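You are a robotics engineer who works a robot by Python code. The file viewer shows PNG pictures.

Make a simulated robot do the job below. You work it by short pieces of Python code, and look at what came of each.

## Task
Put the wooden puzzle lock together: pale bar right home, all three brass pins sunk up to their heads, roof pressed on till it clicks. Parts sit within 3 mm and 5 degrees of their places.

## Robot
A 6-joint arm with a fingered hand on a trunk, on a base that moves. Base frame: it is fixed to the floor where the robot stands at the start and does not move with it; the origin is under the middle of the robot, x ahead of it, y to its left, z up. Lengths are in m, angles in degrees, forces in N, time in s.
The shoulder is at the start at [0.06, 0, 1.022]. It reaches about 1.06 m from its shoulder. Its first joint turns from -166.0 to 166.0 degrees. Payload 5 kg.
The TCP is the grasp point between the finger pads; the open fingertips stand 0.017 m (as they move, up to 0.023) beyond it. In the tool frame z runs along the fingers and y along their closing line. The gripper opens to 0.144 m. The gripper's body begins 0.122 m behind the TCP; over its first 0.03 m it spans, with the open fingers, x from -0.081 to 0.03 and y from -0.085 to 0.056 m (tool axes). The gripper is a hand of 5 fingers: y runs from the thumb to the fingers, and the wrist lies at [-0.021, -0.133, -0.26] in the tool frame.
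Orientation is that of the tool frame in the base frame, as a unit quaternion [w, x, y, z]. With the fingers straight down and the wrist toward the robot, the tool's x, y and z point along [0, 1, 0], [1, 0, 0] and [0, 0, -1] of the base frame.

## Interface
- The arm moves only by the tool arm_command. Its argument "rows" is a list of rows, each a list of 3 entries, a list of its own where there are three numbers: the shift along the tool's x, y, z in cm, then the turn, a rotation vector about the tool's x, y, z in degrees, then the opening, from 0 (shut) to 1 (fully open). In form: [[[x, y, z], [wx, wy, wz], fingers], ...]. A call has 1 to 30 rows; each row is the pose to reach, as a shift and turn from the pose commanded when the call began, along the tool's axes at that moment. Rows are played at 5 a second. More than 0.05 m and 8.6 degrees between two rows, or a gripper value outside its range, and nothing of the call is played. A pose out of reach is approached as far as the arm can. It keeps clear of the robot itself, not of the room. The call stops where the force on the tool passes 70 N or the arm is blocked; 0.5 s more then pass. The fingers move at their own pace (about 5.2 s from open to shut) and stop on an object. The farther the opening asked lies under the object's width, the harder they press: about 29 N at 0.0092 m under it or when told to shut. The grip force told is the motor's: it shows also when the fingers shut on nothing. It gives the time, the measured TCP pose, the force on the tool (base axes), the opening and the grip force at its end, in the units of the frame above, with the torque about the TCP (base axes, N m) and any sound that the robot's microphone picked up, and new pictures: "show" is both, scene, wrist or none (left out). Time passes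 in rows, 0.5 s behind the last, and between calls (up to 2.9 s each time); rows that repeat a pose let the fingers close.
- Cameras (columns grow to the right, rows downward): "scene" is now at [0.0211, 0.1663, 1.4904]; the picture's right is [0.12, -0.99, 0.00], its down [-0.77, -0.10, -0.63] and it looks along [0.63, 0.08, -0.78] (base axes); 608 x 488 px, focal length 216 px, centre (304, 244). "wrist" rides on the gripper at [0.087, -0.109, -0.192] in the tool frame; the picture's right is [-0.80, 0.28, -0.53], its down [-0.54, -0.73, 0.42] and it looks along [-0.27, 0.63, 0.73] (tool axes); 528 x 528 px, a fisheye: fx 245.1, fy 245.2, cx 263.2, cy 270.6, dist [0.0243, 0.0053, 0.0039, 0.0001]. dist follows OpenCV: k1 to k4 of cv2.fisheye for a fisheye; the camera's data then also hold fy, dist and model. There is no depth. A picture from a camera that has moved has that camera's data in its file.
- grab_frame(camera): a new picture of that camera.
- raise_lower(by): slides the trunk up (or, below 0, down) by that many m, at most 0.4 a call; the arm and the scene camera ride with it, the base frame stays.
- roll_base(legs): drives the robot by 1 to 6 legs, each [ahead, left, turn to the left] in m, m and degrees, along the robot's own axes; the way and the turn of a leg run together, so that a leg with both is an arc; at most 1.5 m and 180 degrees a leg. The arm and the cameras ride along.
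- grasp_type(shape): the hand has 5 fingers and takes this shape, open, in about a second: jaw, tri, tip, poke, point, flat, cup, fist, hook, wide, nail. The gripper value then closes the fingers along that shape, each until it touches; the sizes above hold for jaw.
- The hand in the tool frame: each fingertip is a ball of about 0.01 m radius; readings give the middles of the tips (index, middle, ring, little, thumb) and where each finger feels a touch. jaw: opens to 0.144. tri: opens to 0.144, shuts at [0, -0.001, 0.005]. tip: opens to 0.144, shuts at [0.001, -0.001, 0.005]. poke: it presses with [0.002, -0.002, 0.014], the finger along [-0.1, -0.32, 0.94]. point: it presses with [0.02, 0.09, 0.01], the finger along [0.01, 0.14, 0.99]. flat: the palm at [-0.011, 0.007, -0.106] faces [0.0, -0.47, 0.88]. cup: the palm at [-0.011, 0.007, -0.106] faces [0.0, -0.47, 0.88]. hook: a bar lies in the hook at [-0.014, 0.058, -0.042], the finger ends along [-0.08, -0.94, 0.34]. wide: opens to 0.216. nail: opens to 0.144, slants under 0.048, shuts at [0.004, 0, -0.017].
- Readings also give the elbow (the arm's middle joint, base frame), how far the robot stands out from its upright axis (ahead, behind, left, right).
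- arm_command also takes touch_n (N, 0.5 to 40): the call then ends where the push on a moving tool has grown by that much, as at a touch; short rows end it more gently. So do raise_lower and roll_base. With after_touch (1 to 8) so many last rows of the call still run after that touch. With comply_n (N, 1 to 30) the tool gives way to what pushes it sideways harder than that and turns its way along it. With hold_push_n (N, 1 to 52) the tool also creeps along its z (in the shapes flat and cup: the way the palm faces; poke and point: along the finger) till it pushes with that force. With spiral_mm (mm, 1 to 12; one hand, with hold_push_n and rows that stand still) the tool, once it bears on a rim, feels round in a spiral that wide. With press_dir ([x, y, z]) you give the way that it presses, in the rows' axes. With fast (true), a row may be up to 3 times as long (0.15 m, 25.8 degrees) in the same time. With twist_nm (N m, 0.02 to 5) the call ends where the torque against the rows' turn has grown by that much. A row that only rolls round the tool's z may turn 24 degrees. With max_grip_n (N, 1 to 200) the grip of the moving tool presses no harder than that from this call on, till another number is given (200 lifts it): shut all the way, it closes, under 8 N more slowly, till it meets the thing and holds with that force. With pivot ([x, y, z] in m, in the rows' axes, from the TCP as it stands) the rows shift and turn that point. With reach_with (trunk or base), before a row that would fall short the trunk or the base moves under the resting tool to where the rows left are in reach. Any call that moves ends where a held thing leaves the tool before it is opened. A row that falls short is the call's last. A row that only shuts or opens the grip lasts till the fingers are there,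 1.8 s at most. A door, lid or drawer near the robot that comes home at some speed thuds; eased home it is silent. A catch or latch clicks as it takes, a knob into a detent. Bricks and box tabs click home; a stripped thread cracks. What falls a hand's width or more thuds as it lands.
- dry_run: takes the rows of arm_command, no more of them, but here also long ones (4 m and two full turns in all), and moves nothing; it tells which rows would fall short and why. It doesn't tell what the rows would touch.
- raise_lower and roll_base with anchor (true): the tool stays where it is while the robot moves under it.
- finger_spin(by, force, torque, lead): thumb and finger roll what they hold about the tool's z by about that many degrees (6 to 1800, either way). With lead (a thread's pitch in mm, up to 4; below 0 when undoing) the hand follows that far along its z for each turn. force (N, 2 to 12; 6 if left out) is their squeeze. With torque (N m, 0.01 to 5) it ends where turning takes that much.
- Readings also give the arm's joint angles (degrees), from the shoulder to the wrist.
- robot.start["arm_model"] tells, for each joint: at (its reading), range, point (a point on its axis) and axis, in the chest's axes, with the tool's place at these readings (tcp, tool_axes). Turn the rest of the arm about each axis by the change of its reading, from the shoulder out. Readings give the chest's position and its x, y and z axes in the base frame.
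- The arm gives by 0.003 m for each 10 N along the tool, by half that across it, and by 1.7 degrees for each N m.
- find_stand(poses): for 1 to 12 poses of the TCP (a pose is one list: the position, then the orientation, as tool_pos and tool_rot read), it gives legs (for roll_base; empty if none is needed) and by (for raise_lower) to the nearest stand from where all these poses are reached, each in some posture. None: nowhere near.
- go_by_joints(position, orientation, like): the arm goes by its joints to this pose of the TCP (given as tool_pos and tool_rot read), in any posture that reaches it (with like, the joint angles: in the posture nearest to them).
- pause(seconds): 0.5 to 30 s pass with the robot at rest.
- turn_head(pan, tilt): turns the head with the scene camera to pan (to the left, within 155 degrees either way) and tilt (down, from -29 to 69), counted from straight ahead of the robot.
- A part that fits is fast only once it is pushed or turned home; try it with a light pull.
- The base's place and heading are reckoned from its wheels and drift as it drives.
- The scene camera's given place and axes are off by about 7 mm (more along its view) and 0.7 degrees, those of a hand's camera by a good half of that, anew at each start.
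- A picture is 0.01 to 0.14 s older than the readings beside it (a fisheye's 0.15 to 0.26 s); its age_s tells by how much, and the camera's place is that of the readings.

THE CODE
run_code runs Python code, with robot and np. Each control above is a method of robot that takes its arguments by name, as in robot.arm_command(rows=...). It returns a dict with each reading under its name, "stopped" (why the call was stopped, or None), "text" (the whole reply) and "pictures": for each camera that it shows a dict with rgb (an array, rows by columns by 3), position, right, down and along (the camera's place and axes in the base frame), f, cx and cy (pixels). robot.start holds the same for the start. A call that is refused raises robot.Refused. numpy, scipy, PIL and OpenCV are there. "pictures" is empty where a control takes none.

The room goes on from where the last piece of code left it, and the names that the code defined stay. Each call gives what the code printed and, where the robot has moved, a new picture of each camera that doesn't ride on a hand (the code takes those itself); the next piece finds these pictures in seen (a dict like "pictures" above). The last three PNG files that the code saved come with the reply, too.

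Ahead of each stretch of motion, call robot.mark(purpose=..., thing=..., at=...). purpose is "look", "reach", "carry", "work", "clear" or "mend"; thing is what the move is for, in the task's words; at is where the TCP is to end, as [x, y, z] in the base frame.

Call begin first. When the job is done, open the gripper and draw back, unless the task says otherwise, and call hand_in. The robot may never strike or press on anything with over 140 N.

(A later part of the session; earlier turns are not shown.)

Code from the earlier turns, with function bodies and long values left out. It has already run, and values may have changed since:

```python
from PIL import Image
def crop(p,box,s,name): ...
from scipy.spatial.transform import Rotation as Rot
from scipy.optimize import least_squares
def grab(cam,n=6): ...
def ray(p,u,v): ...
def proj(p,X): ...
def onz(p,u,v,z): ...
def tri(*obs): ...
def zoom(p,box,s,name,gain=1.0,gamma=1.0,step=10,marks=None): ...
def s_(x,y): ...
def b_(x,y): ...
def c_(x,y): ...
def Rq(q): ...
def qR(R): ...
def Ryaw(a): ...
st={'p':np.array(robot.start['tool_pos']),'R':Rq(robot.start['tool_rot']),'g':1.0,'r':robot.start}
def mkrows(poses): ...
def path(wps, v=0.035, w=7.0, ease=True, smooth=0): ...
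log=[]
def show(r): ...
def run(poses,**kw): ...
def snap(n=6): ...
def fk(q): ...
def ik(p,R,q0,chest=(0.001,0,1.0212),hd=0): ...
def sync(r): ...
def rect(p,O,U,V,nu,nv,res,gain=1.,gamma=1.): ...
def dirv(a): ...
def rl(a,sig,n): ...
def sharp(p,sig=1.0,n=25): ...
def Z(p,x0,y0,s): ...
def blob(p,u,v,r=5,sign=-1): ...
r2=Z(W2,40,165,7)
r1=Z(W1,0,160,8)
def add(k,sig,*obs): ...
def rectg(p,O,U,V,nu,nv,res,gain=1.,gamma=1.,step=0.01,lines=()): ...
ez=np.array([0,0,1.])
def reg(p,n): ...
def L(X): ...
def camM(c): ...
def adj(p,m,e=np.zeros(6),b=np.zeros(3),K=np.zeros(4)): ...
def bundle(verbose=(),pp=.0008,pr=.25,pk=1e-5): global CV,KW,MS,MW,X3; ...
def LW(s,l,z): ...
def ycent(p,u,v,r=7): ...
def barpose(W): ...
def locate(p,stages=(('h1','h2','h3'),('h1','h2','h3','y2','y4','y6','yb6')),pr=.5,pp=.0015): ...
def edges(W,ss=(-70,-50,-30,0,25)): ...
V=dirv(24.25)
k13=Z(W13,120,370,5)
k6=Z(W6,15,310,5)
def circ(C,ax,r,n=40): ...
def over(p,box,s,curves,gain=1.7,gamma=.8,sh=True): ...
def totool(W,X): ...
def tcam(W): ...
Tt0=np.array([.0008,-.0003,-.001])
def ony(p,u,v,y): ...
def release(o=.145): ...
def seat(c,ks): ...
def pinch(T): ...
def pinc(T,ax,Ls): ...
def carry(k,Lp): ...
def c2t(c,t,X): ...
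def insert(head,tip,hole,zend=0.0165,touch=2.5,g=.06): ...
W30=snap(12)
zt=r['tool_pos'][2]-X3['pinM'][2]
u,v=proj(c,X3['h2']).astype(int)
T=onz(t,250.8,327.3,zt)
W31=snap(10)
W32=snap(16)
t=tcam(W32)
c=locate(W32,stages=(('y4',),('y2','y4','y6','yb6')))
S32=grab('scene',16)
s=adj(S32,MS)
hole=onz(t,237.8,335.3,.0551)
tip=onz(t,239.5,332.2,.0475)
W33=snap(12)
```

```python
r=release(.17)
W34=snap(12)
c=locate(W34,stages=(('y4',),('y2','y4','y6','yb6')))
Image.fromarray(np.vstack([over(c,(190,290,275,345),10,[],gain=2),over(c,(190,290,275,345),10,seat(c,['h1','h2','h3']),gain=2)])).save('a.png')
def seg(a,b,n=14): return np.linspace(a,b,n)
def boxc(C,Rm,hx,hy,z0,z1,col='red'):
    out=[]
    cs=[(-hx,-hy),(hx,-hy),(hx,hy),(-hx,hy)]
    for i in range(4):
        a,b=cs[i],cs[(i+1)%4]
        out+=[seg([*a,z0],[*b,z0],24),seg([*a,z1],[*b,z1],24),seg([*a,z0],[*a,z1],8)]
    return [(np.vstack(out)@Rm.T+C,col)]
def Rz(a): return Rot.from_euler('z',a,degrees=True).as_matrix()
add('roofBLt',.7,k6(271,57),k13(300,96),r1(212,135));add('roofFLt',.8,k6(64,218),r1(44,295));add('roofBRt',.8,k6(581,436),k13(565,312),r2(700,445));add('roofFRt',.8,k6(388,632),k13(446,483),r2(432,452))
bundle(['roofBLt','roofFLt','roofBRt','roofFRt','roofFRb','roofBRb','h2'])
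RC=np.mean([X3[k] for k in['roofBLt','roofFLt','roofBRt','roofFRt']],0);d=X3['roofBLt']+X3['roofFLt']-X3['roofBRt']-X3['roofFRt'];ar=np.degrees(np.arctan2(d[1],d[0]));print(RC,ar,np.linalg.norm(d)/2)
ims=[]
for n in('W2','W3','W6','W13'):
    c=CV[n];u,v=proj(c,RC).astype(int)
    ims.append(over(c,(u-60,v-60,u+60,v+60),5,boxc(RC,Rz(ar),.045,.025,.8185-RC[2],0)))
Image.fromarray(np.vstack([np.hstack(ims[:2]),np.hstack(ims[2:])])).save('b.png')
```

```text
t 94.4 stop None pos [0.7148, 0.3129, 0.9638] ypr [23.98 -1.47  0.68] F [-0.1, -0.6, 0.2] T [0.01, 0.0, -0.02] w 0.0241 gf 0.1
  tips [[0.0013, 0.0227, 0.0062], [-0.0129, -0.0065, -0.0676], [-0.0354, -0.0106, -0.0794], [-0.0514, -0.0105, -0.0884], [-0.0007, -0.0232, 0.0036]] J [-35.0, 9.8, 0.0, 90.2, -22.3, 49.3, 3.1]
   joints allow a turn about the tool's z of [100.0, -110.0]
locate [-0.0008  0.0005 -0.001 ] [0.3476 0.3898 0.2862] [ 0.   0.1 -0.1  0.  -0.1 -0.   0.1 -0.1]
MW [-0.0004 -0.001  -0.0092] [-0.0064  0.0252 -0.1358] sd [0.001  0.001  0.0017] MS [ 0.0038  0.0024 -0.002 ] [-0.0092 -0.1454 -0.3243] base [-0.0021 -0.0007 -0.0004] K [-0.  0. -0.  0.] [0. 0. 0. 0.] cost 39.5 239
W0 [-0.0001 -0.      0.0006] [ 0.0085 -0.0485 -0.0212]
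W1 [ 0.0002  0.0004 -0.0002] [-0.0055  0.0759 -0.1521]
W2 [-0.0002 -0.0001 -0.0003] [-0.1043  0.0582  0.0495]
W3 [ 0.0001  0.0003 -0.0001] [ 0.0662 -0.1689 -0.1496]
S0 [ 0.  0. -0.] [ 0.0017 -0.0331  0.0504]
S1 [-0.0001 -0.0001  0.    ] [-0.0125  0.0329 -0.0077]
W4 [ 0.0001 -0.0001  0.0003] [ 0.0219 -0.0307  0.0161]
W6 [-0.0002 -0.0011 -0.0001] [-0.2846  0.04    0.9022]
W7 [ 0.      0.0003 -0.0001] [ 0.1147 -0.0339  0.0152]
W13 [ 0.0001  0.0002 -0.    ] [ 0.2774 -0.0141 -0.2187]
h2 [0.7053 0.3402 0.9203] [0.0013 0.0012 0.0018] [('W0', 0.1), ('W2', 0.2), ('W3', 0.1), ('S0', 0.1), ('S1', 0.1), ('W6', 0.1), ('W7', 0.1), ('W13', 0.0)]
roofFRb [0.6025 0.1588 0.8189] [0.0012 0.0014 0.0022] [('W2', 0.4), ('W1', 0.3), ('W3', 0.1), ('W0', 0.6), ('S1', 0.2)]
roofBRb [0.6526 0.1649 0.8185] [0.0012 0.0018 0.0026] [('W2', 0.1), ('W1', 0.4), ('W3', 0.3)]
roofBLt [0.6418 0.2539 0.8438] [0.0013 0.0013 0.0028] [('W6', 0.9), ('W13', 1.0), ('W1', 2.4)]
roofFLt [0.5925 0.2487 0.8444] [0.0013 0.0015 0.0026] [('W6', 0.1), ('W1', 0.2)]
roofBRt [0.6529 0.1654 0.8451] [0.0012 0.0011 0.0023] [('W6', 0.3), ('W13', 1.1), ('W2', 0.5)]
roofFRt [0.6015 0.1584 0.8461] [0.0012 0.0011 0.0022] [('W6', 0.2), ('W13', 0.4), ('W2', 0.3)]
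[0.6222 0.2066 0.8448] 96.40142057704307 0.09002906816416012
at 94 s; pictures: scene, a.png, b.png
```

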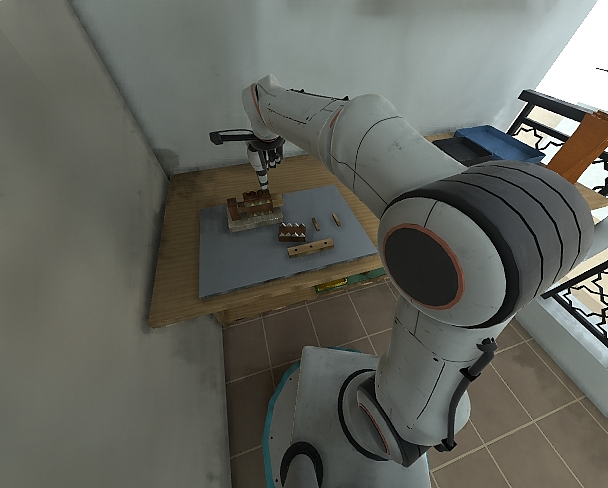

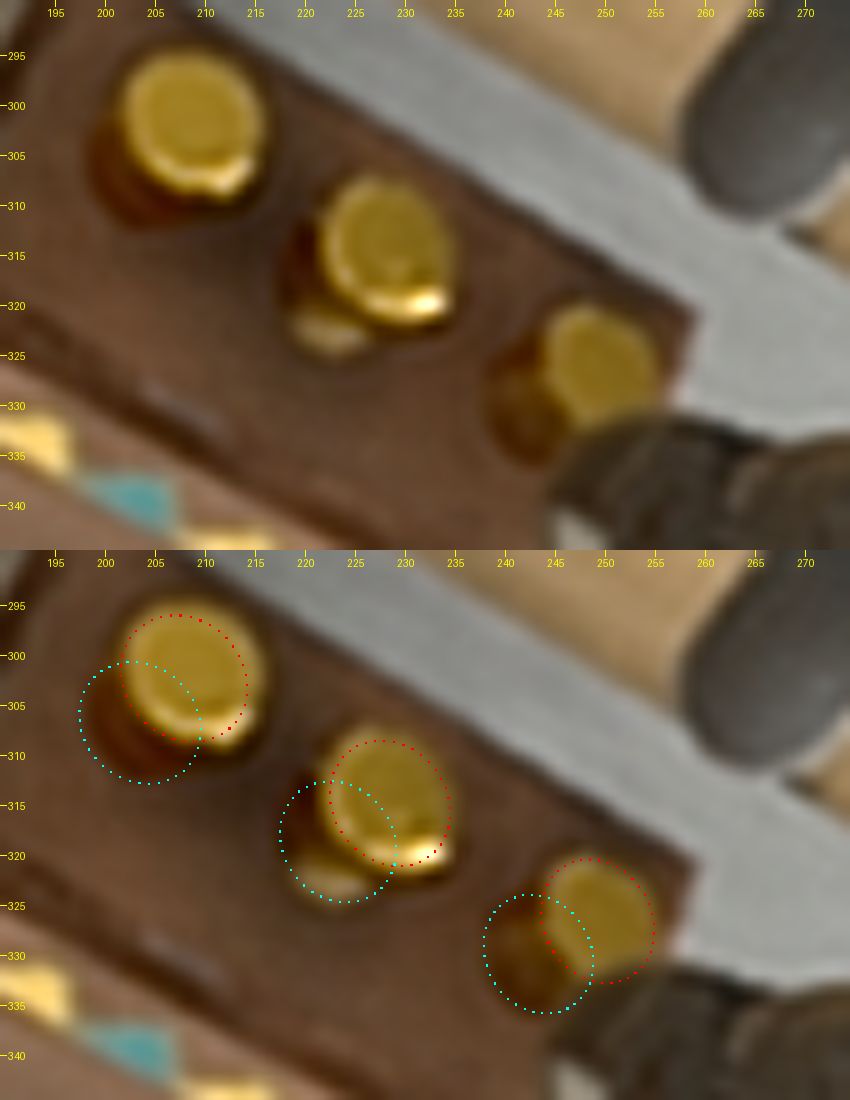

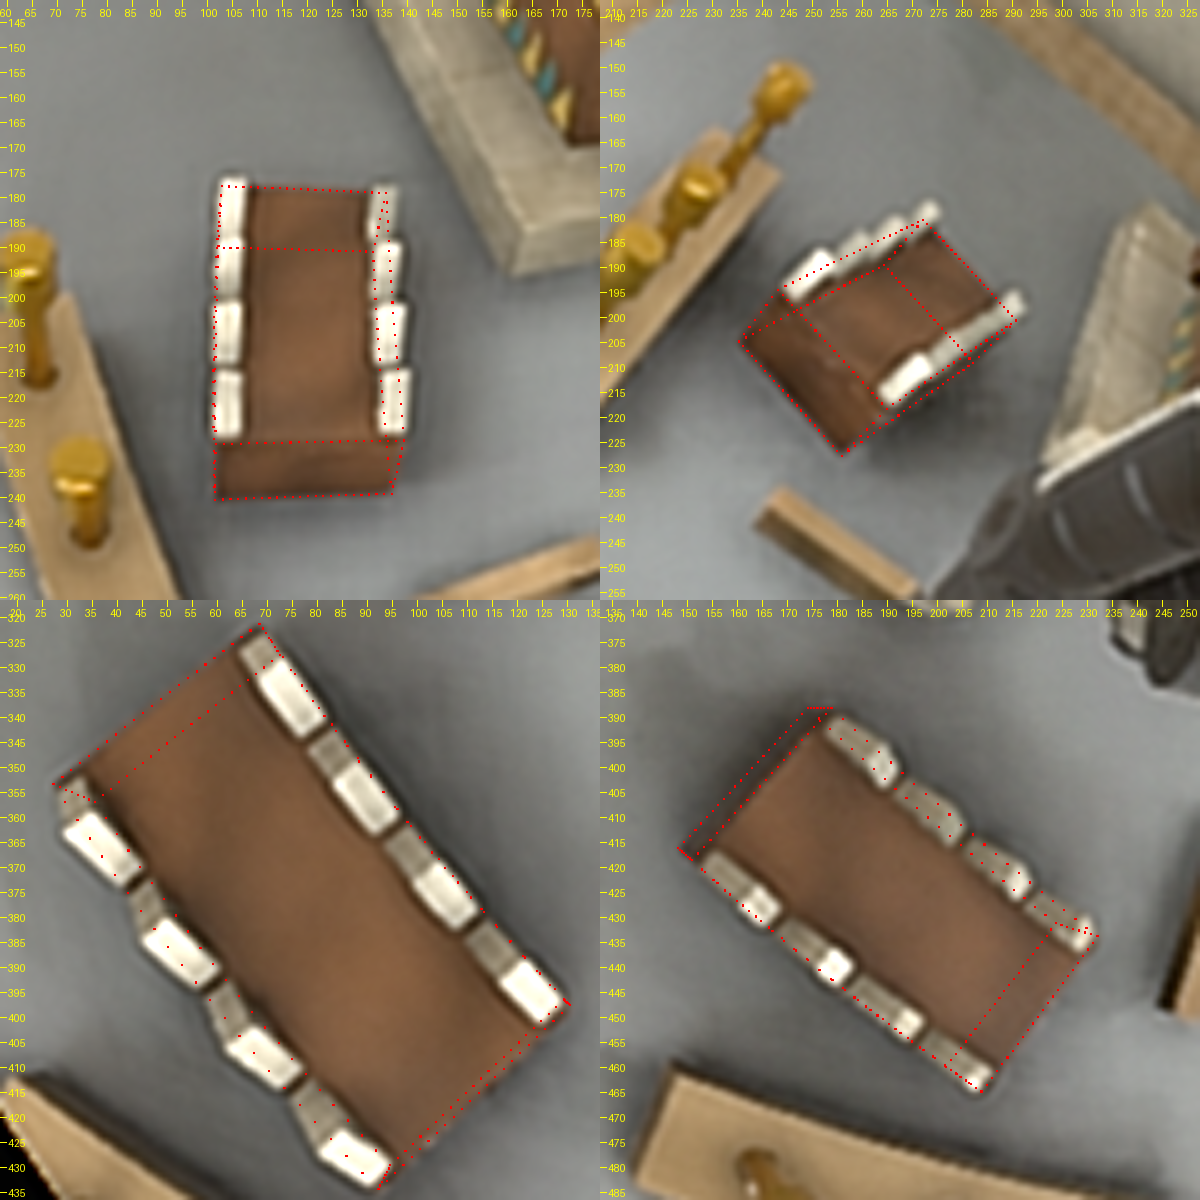

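```python
OFF=np.array([.0005,-.001,0])
Rr=Ryaw(ar-90+0.25)
PP=RC-OFF;PP[2]=0.885
robot.mark(purpose='reach',thing='roof',at=PP.tolist())
p0=st['p'].copy();m=p0+(PP-p0)*[.35,.35,0]+.004*ez
r=run([(p,R,.6) for p,R,g in path([(m,Ryaw(18),.6)],v=0.02)])
r=robot.grasp_type(shape='tri');show(r);st['g']=1.0;st['r']=r
ps=path([(PP+[.008,.009,.03],Rr,.44),(PP,Rr,.44)],v=0.013,smooth=2)
r=run([(p,R,.44) for p,R,g in ps])
W35=snap(12);t=tcam(W35)
c=locate(W35,stages=(('y4',),('y2','y4','y6','yb6')))
u,v=proj(c,X3['h2']).astype(int)
Image.fromarray(np.vstack([over(c,(u-45,v-35,u+45,v+25),9,[],gain=2),over(c,(u-45,v-35,u+45,v+25),9,seat(c,['h1','h2','h3']),gain=2)])).save('a.png')
Image.fromarray(over(c,(170,260,320,400),7,boxc(RC,Rz(ar),.045,.025,.8185-RC[2],0))).save('b.png')
print(c2t(c,t,RC),c2t(c,t,RC+dirv(ar))-c2t(c,t,RC))
```

```text
t 95.9 stop None pos [0.6824, 0.2759, 0.9672] ypr [17.98 -0.07 -0.09] F [-0.2, -0.6, 0.5] T [0.01, 0.02, -0.02] w 0.0852 gf 0.0
  tips [[0.001, 0.0534, 0.0059], [-0.0131, -0.0051, -0.067], [-0.0354, -0.0106, -0.0794], [-0.0514, -0.0105, -0.0884], [0.0, -0.0541, 0.0034]] J [-35.6, 3.2, 0.0, 97.1, -28.8, 52.2, 11.2]
   joints allow a turn about the tool's z of [100.0, -120.0]
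t 96.8 stop None pos [0.6823, 0.2759, 0.9671] ypr [18.14 -0.13 -0.19] F [-0.4, 0.5, 1.0] T [-0.03, 0.0, 0.01] w 0.1339 gf 0.2
  tips [[0.0121, 0.0815, 0.0047], [-0.0129, 0.0747, 0.0069], [-0.0354, -0.0106, -0.0794], [-0.0514, -0.0105, -0.0884], [-0.001, -0.0822, 0.0029]] J [-35.6, 3.2, 0.0, 97.1, -28.7, 52.4, 11.0]
t 99.6 stop None pos [0.6226, 0.2062, 0.8854] ypr [ 6.49 -0.16 -0.01] F [-0.1, -0.6, -0.1] T [0.01, -0.01, 0.03] w 0.0639 gf 0.0
  tips [[0.0119, 0.0422, 0.0062], [-0.0131, 0.0421, 0.005], [-0.0354, -0.0106, -0.0794], [-0.0512, -0.0115, -0.0872], [0.0001, -0.0427, 0.005]] J [-36.2, -7.3, 0.0, 120.1, -40.8, 43.7, 37.1]
   joints allow a turn about the tool's z of [200.0, -10.0]
locate [-0.0004  0.0004  0.0007] [ 0.165  -0.0262  0.117 ] [-0.2 -0.1  0.1  0.   0.1  0.  -0.   0. ]
[-0.0002 -0.0007  0.0403] [1.     0.0059 0.0009]
at 100 s; pictures: scene, a.png, b.png
```

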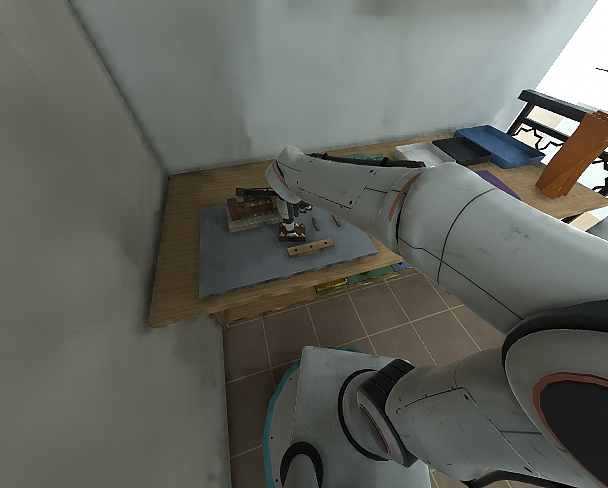

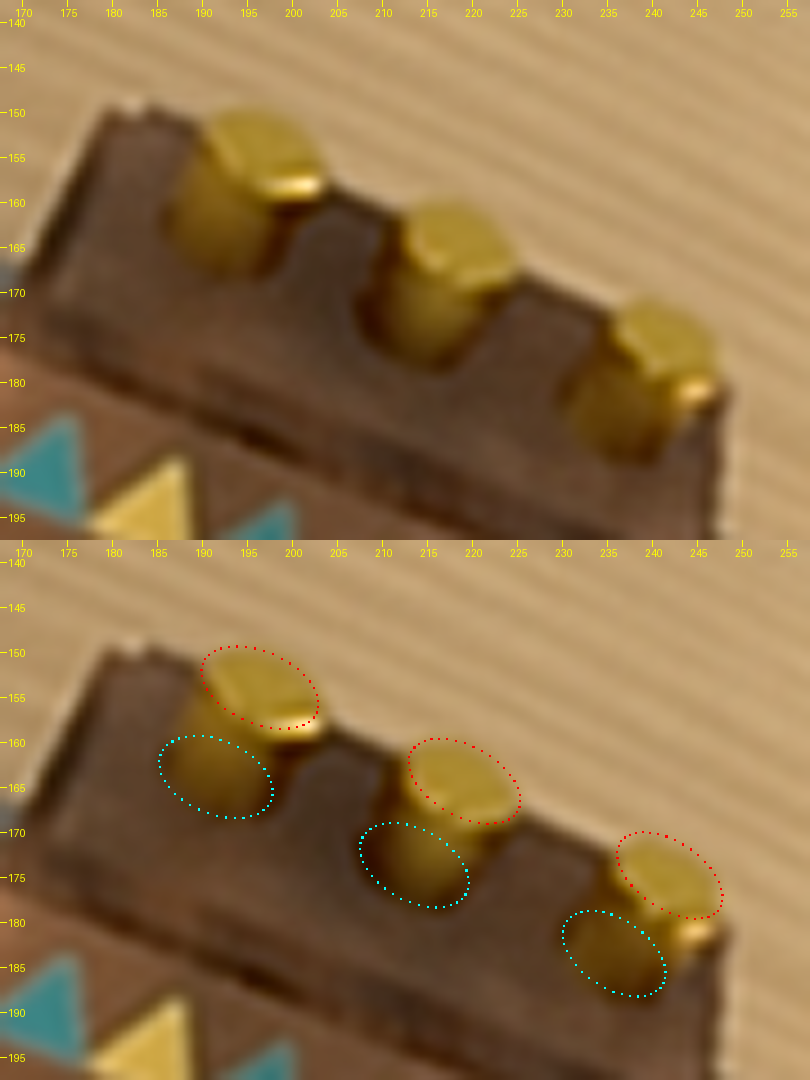

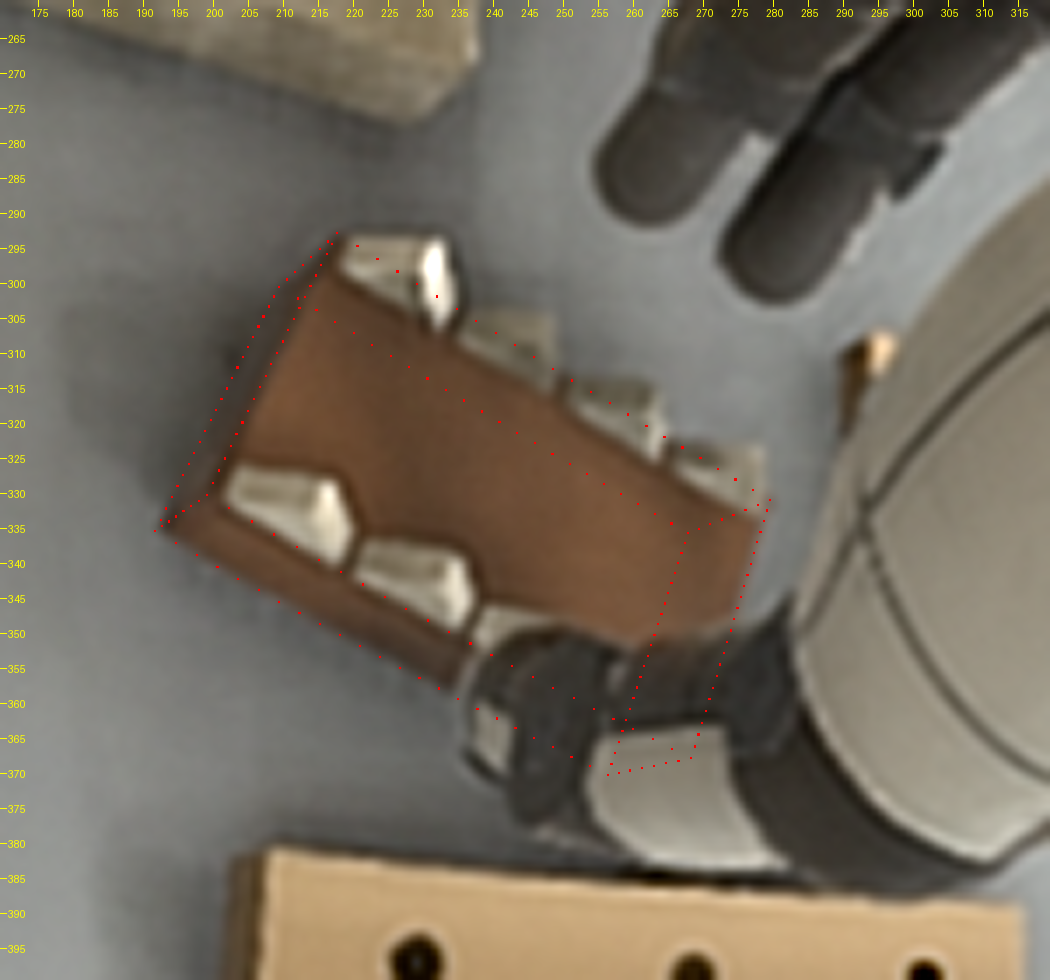

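```python
Rr=Rot.from_euler('z',-0.3,degrees=True)*Rr
G=st['p']+st['R'].apply([-.0005,-.0012,.0462])
robot.mark(purpose='reach',thing='roof',at=G.tolist())
r=run([(G+h*ez,Rr,.42) for h in (.04,.03,.019,.009,.003,0)]+[(G,Rr,.25),(G,Rr,.25)],max_grip_n=30)
W36=snap(12);t=tcam(W36)
c=locate(W36,stages=(('y4',),('y2','y4','y6','yb6')))
Image.fromarray(over(c,(170,250,320,390),7,boxc(RC,Rz(ar),.045,.025,.8185-RC[2],0))).save('b.png')
print(c2t(c,t,RC),c2t(c,t,RC+dirv(ar))-c2t(c,t,RC))
```

```text
t 102.4 stop None pos [0.62, 0.205, 0.8403] ypr [ 6.16 -0.18  0.31] F [0.0, -0.7, 0.8] T [0.04, -0.04, -0.06] w 0.0384 gf 21.3
  tips [[0.0135, 0.0363, 0.0056], [-0.0128, 0.0211, 0.002], [-0.0342, -0.0085, -0.0881], [-0.0505, -0.0081, -0.0965], [-0.0022, -0.0264, 0.0028]] J [-36.3, -5.0, 0.0, 124.4, -44.1, 37.1, 45.7]
   mean force [0.11, -0.11, 0.16]
   touch [[0.0129, 0.0297, 0.0068], [-0.006, 0.0188, 0.0019], None, None, [-0.0007, -0.0172, 0.0023]]
   joints allow a turn about the tool's z of [200.0, -10.0]
locate [-0.0008  0.0005  0.0005] [0.1464 0.34   0.1362] [-0.2  0.   0.3 -0.2 -0.1  0.  -0.1  0.2]
[-0.0004  0.0034 -0.0056] [ 1.     -0.0022  0.0055]
at 102 s; pictures: scene, b.png
```

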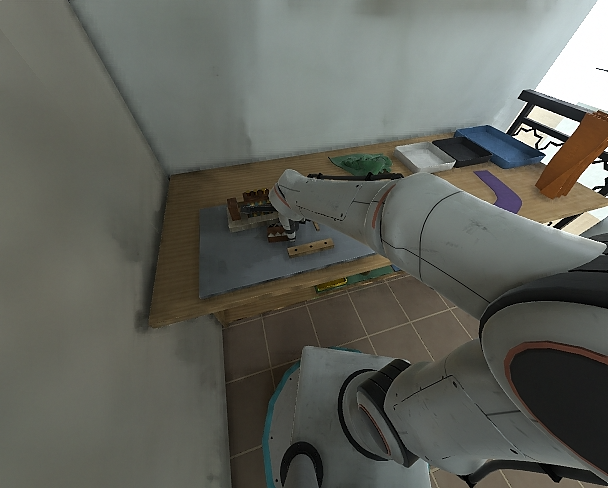

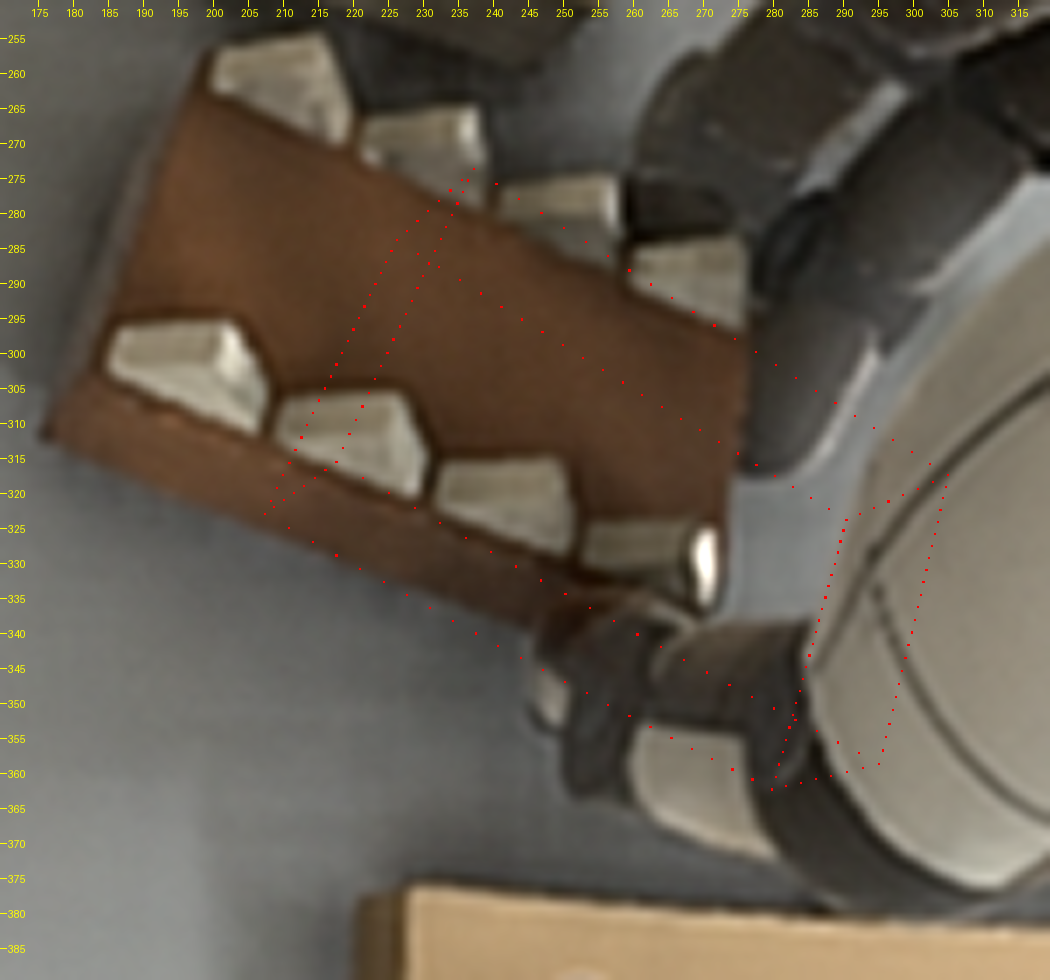

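```python
print(log[-1]['text'])
W37=snap(12);t=tcam(W37)
c=locate(W37,stages=(('y4',),('y2','y4','y6','yb6')))
Image.fromarray(over(c,(170,250,320,390),7,[])).save('b.png')
zoom(W37,(100,100,400,420),3,'a.png',1.7,0.85)
zoom(grab('scene',8),(220,170,340,265),9,'c.png',1.7,0.85)
```

```text
t: 102.4
tool_pos: [0.62, 0.205, 0.8403]
tool_rot: [-0.001, 0.668, 0.744, 0.003]
contact_force: [0.0, -0.7, 0.8]
mean force: [0.11, -0.11, 0.16]
torque: [0.04, -0.04, -0.06]
grip_width: 0.0384
grasp_force: 21.3
shape: tri
fingertips: [[0.0135, 0.0363, 0.0056], [-0.0128, 0.0211, 0.002], [-0.0342, -0.0085, -0.0881], [-0.0505, -0.0081, -0.0965], [-0.0022, -0.0264, 0.0028]]
touch: [[0.0129, 0.0297, 0.0068], [-0.006, 0.0188, 0.0019], -, -, [-0.0007, -0.0172, 0.0023]]
joint angles: [-36.3, -5.0, 0.0, 124.4, -44.1, 37.1, 45.7]
elbow: [0.186, -0.0525, 1.268]
joints allow a turn about the tool's z of: [200.0, -10.0]
trunk travel left (down, up): [-0.321, 0.269]
robot x, y, heading: [0.1208, -0.0614, 0.1]
stands out: [0.583, 0.319, 0.355, 0.319]
chest position: [0.1187, -0.0595, 0.9118]
chest axes: [[1.0, 0.0002, -0.0005], [-0.0002, 1.0, -0.0009], [0.0005, 0.0009, 1.0]]
head pan, tilt: [7.1, 50.8]
locate [-0.0008  0.0005  0.0005] [0.1441 0.345  0.1356] [-0.2 -0.   0.4 -0.1 -0.1 -0.  -0.1  0.2]
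at 102 s; pictures: b.png, a.png, c.png
```

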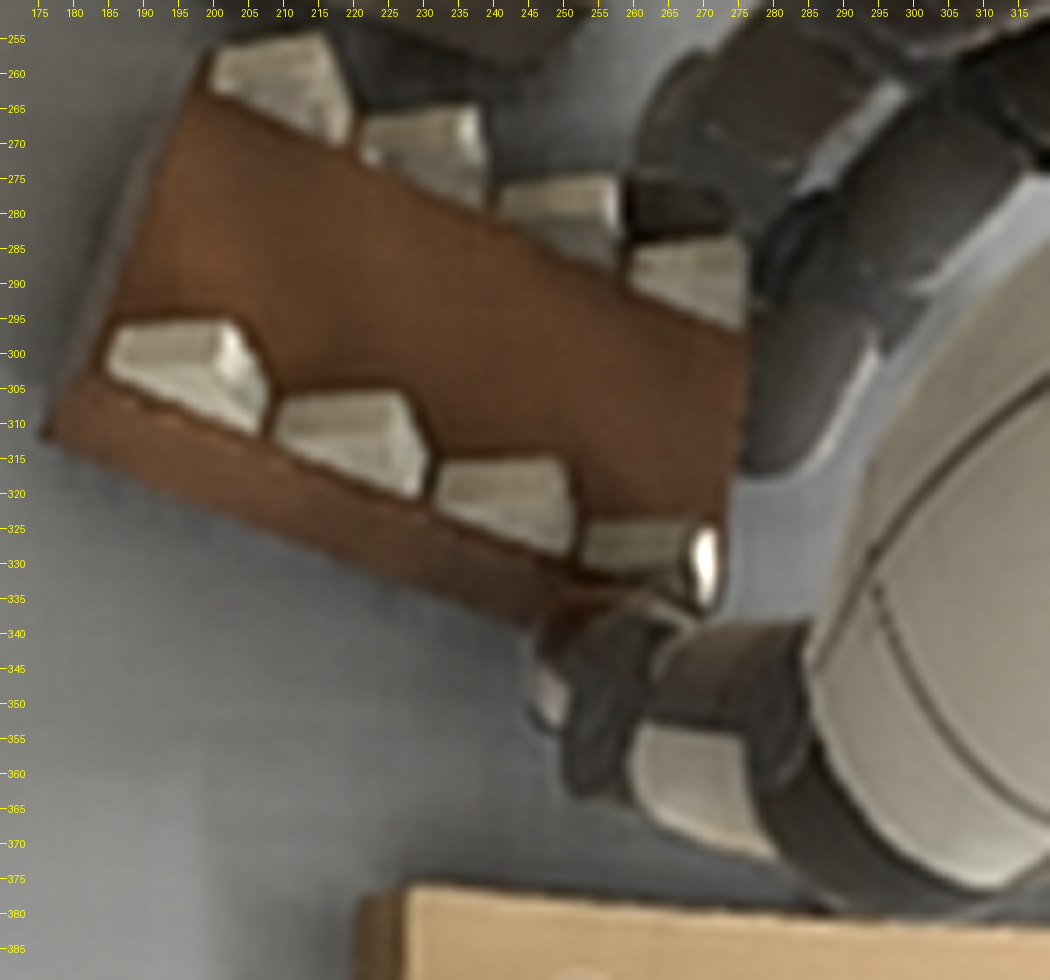

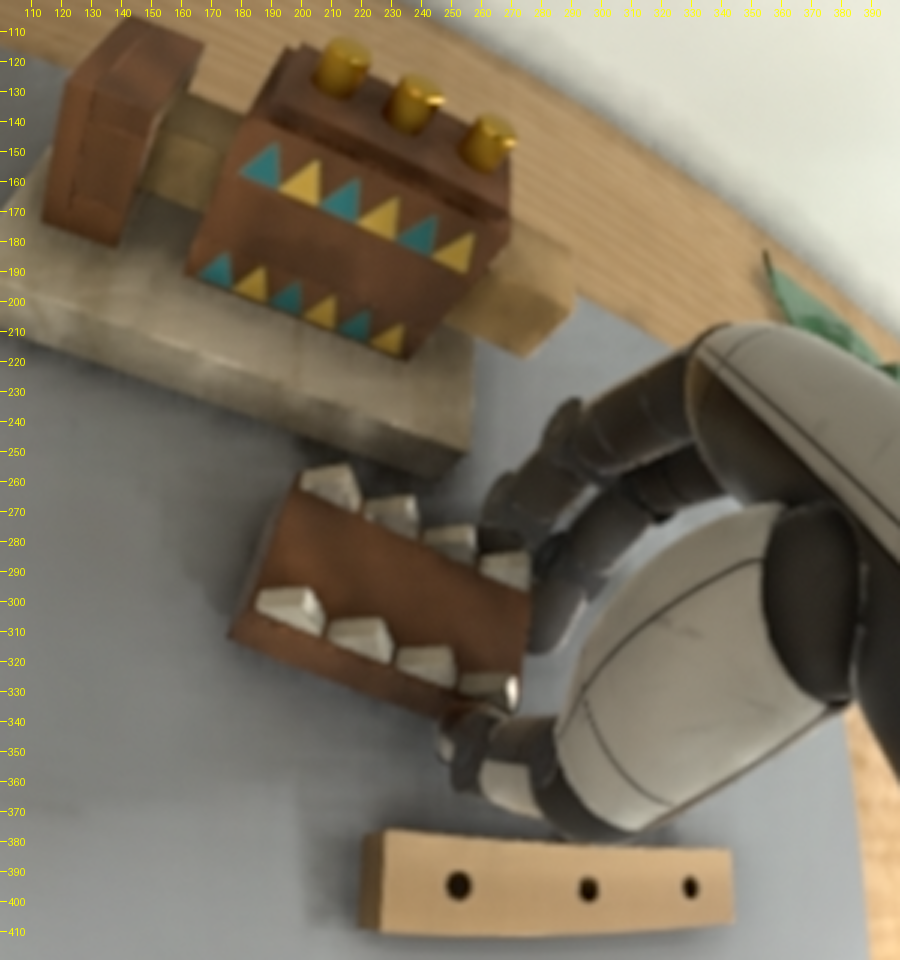

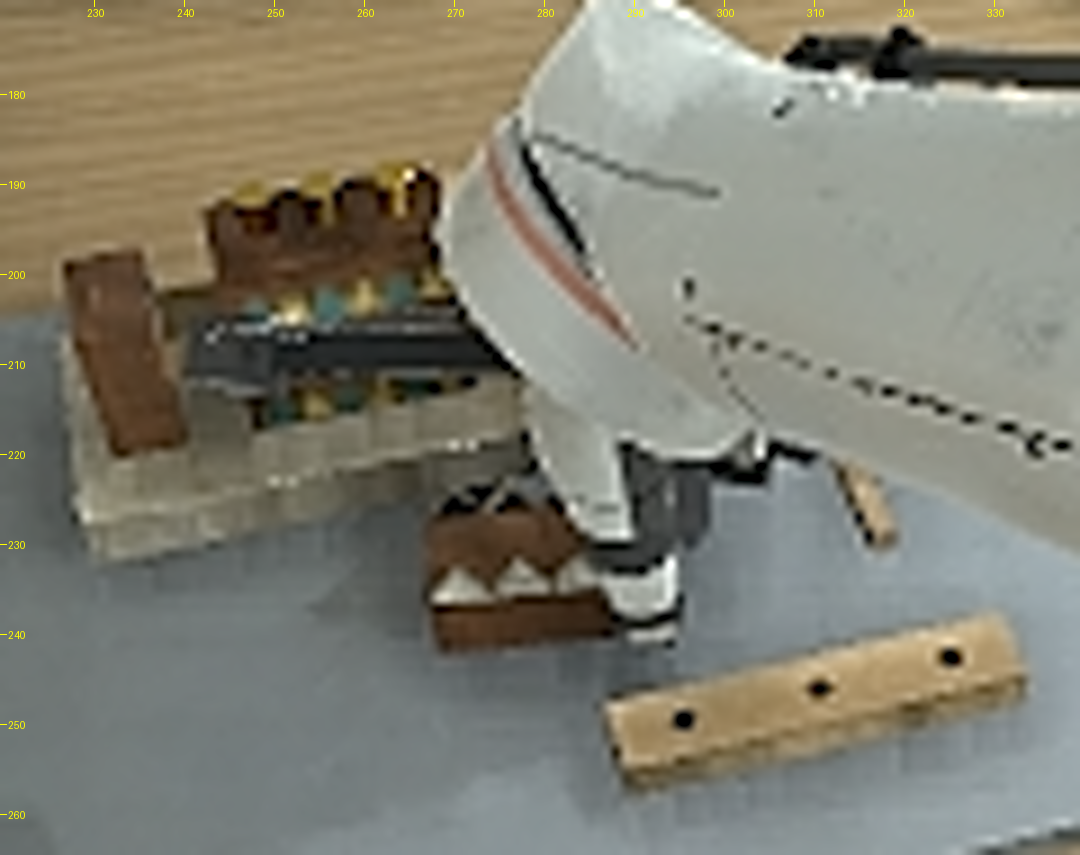

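```python
z7=Z(W37,170,250,7)
pts={'FLb':(onz(c,*z7(36,436)[1:],.8187),(.045,.025)),'BLt':(onz(c,*z7(212,42)[1:],.8448),(.045,-.025)),'BRt':(onz(c,*z7(757,296)[1:],.8448),(-.045,-.025)),'FRt':(onz(c,*z7(722,626)[1:],.8448),(-.045,.025))}
A=np.array([v[0][:2] for v in pts.values()]);Bm=np.array([v[1] for v in pts.values()])
s=least_squares(lambda x:(Bm@Rz(x[2])[:2,:2].T+x[:2]-A).ravel(),[.62,.24,100]);print(s.x,s.fun)
RC2=np.r_[s.x[:2],.8448];ar2=s.x[2]
Image.fromarray(over(c,(170,250,320,390),7,boxc(RC2,Rz(ar2),.045,.025,.8185-RC[2],0))).save('b.png')
def onx(p,u,v,x):
    o,d=ray(p,u,v);return o+d*(x-o[0])/d[0]
t=tcam(W35);print('index tip',onx(t,262.3,283.3,.012),'further up',onx(t,268,274.5,.012),onx(t,276,262,.012))
z3=Z(W37,100,100,3)
for xy in [(437,478),(100,372)]: X=onz(c,*z3(*xy)[1:],.8187);print('plinth',X,L(X))
for sx in(.012,-.012): print('finger',L(RC2+.0395*dirv(ar2-90)+sx*dirv(ar2)))
print('roof corner',L(RC2+.025*dirv(ar2-90)+.045*dirv(ar2)), c2t(c,tcam(W37),RC2))
```

```text
[  0.6188   0.243  106.0797] [ 0.001  -0.0009 -0.0008 -0.0006 -0.0011 -0.0005  0.001   0.0019]
index tip [0.012  0.0441 0.0054] further up [ 0.012   0.0535 -0.0013] [ 0.012   0.067  -0.0107]
plinth [0.6864 0.2519 0.8187] [ -72.3668  -53.6751 -101.7605]
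plinth [0.627  0.3717 0.8187] [  61.252   -58.5778 -101.7605]
finger [-46.4075 -78.2001 -75.6605]
finger [-70.162  -81.6239 -75.6605]
roof corner [-11.6765 -87.844  -75.6605] [ 0.0362  0.0039 -0.0054]
at 102 s; pictures: b.png
```

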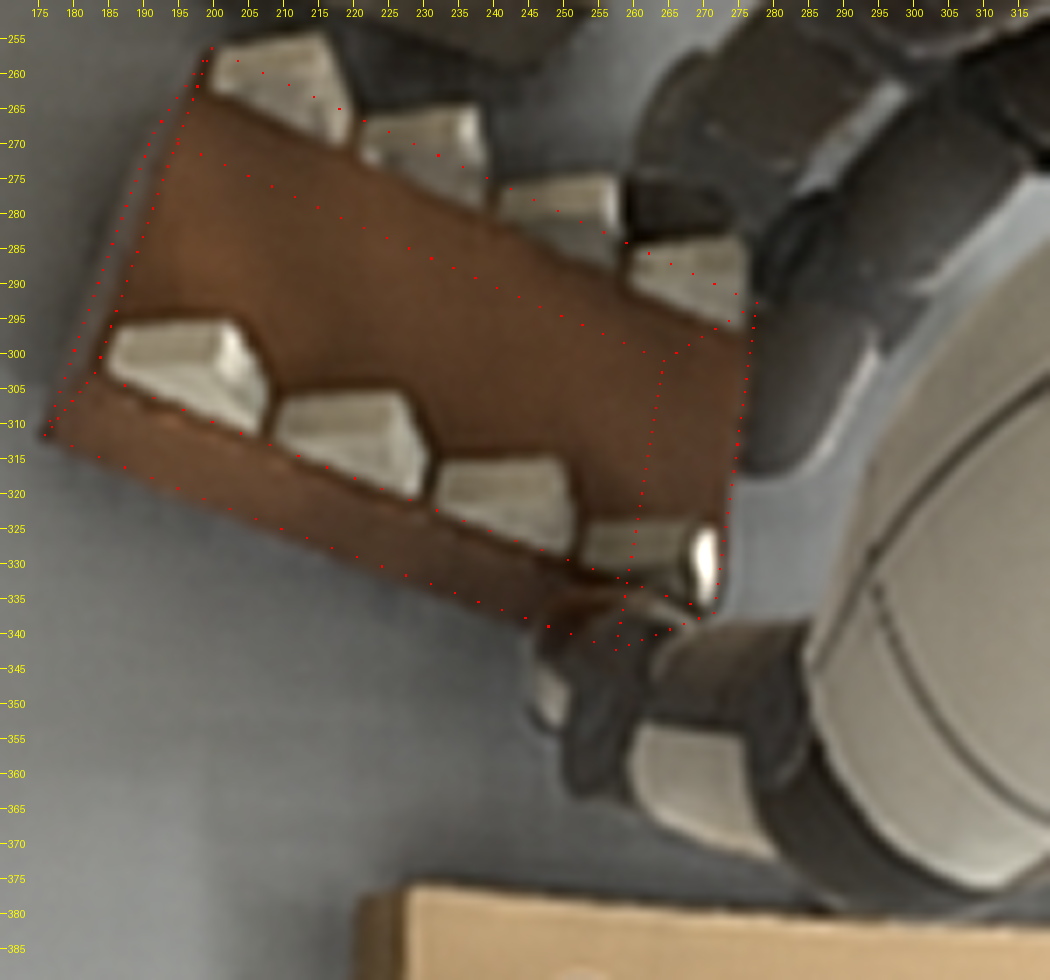

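```python
RC3=RC2-0.006*V
G3=RC3-np.array([.0,-.001,0])-0.001*dirv(ar2-90);G3[2]=st['p'][2]+.002
R3=Ryaw(ar2-90+.2)
robot.mark(purpose='mend',thing='roof',at=G3.tolist())
p0=st['p'].copy();p1=p0-.006*V+.0005*ez
print(p0,p1,G3-.036*dirv(ar2))
r=run([((p0+p1)/2,Rr,.25),(p1,Rr,.25),(p1,Rr,.41),(p1,Rr,.41)])
W38=snap(8)
c=locate(W38,stages=(('y4',),('y2','y4','y6','yb6')))
Image.fromarray(over(c,(170,250,320,390),7,boxc(RC3,Rz(ar2),.045,.025,.8185-RC[2],0))).save('b.png')
```

```text
[0.6206 0.207  0.8388] [0.6151 0.2045 0.8393] [0.6223 0.2067 0.8408]
t 104.5 stop None pos [0.6155, 0.2033, 0.839] ypr [ 6.16 -0.02  0.32] F [1.0, 0.7, 0.6] T [0.01, 0.02, 0.04] w 0.0595 gf 0.1
  tips [[0.013, 0.04, 0.0057], [-0.0133, 0.0386, 0.0051], [-0.0348, -0.0102, -0.0806], [-0.0514, -0.0123, -0.0879], [0.0, -0.0408, 0.0045]] J [-36.5, -5.8, 0.0, 125.3, -44.3, 37.1, 46.0]
   mean force [0.12, -0.01, -0.47]
   joints allow a turn about the tool's z of [200.0, -10.0]
locate [-0.0004  0.0003  0.0001] [0.1096 0.1695 0.1858] [-0.1  0.   0.2 -0.  -0.  -0.  -0.1  0. ]
at 104 s; pictures: scene, b.png
```

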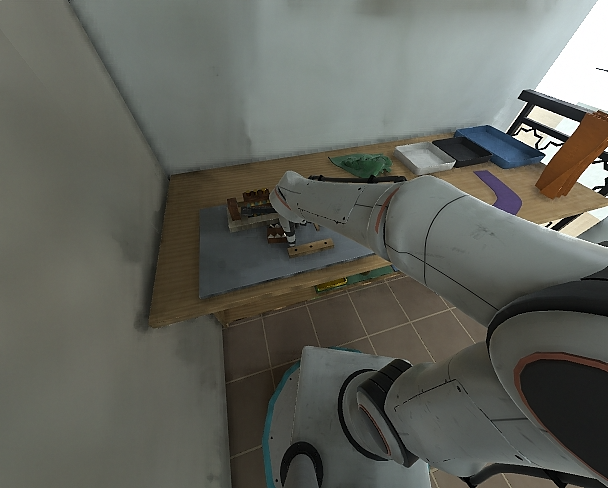

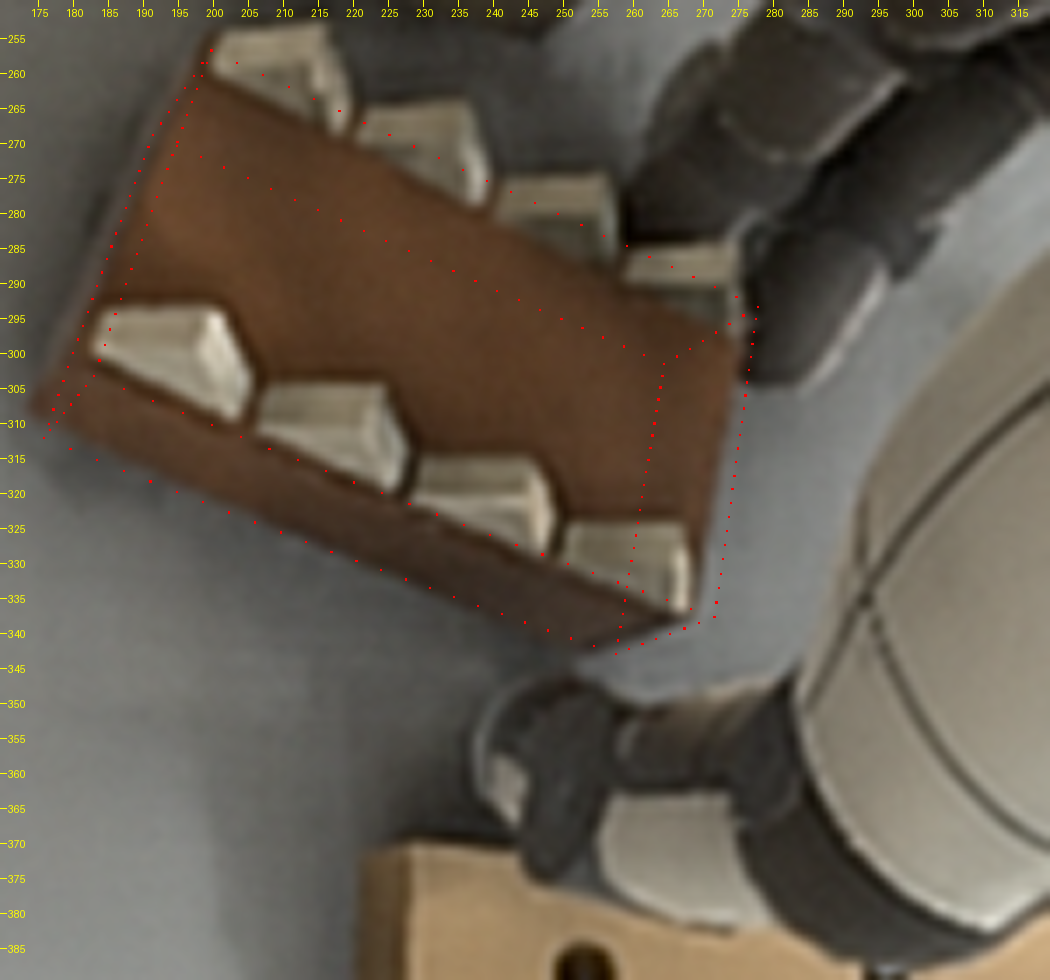

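```python
def fitroof(c,obs,x0):
    A=np.array([onz(c,*z7(*xy)[1:],z)[:2] for xy,z,m in obs]);Bm=np.array([m for xy,z,m in obs])
    s=least_squares(lambda x:(Bm@Rz(x[2])[:2,:2].T+x[:2]-A).ravel(),x0);print(s.x,s.fun);return np.r_[s.x[:2],.8448],s.x[2]
RC3,ar3=fitroof(c,[((24,408),.8187,(.045,.025)),((214,32),.8448,(.045,-.025)),((753,298),.8448,(-.045,-.025)),((693,624),.8448,(-.045,.025)),((590,658),.8187,(-.045,.025))],[.61,.24,104])
Image.fromarray(over(c,(170,250,320,390),7,boxc(RC3,Rz(ar3),.045,.025,.8185-RC[2],0))).save('a.png')
t=tcam(W38);ct=c2t(c,t,RC3);dt=c2t(c,t,RC3+dirv(ar3))-ct;dy=-np.degrees(np.arctan2(dt[1],dt[0]));print(ct,dy,L(RC3))
G3=st['p']+st['R'].apply([ct[0],ct[1],-.0015]);R3=Rot.from_euler('z',dy,degrees=True)*st['R']
robot.mark(purpose='mend',thing='roof',at=G3.tolist())
e=dirv(ar3);Rh=Rot.from_euler('z',dy/2,degrees=True)*st['R']
r=run([((st['p']+G3-.037*e)/2,Rh,.41),(G3-.036*e,R3,.41)]+[(G3-s*e,R3,.41) for s in(.031,.026,.021,.016,.011,.006,.002,0)],touch_n=3)
W39=snap(8)
c=locate(W39,stages=(('y4',),('y2','y4','y6','yb6')))
Image.fromarray(over(c,(170,250,320,390),7,boxc(RC3,Rz(ar3),.045,.025,.8185-RC[2],0))).save('b.png')
t=tcam(W39);print(c2t(c,t,RC3),c2t(c,t,RC3+dirv(ar3))-c2t(c,t,RC3))
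```

```text
[  0.6136   0.2431 103.4241] [ 0.0004 -0.0003 -0.      0.0006 -0.0022 -0.0004  0.0008  0.0006  0.0011 -0.0004]
[ 0.0386  0.0037 -0.0059] 7.0846107354267005 [ -50.4494 -123.7174  -75.6605]
t 107.0 stop None pos [0.6159, 0.2426, 0.8422] ypr [13.07  0.09 -0.07] F [0.3, 0.4, -0.2] T [0.0, 0.02, 0.01] w 0.0597 gf 0.0
  tips [[0.013, 0.04, 0.0057], [-0.0133, 0.0386, 0.0051], [-0.035, -0.0097, -0.0786], [-0.0514, -0.0123, -0.0879], [0.0, -0.0408, 0.0045]] J [-38.9, -2.8, 0.0, 121.8, -40.2, 35.3, 39.6]
   joints allow a turn about the tool's z of [200.0, -10.0]
locate [-0.0003  0.0001  0.0001] [ 0.1863  0.2873 -0.1179] [ 0.  -0.1 -0.   0.   0.  -0.  -0.1  0.1]
[ 0.     -0.0007 -0.0046] [ 1.     -0.0078  0.0029]
at 107 s; pictures: scene, a.png, b.png
```

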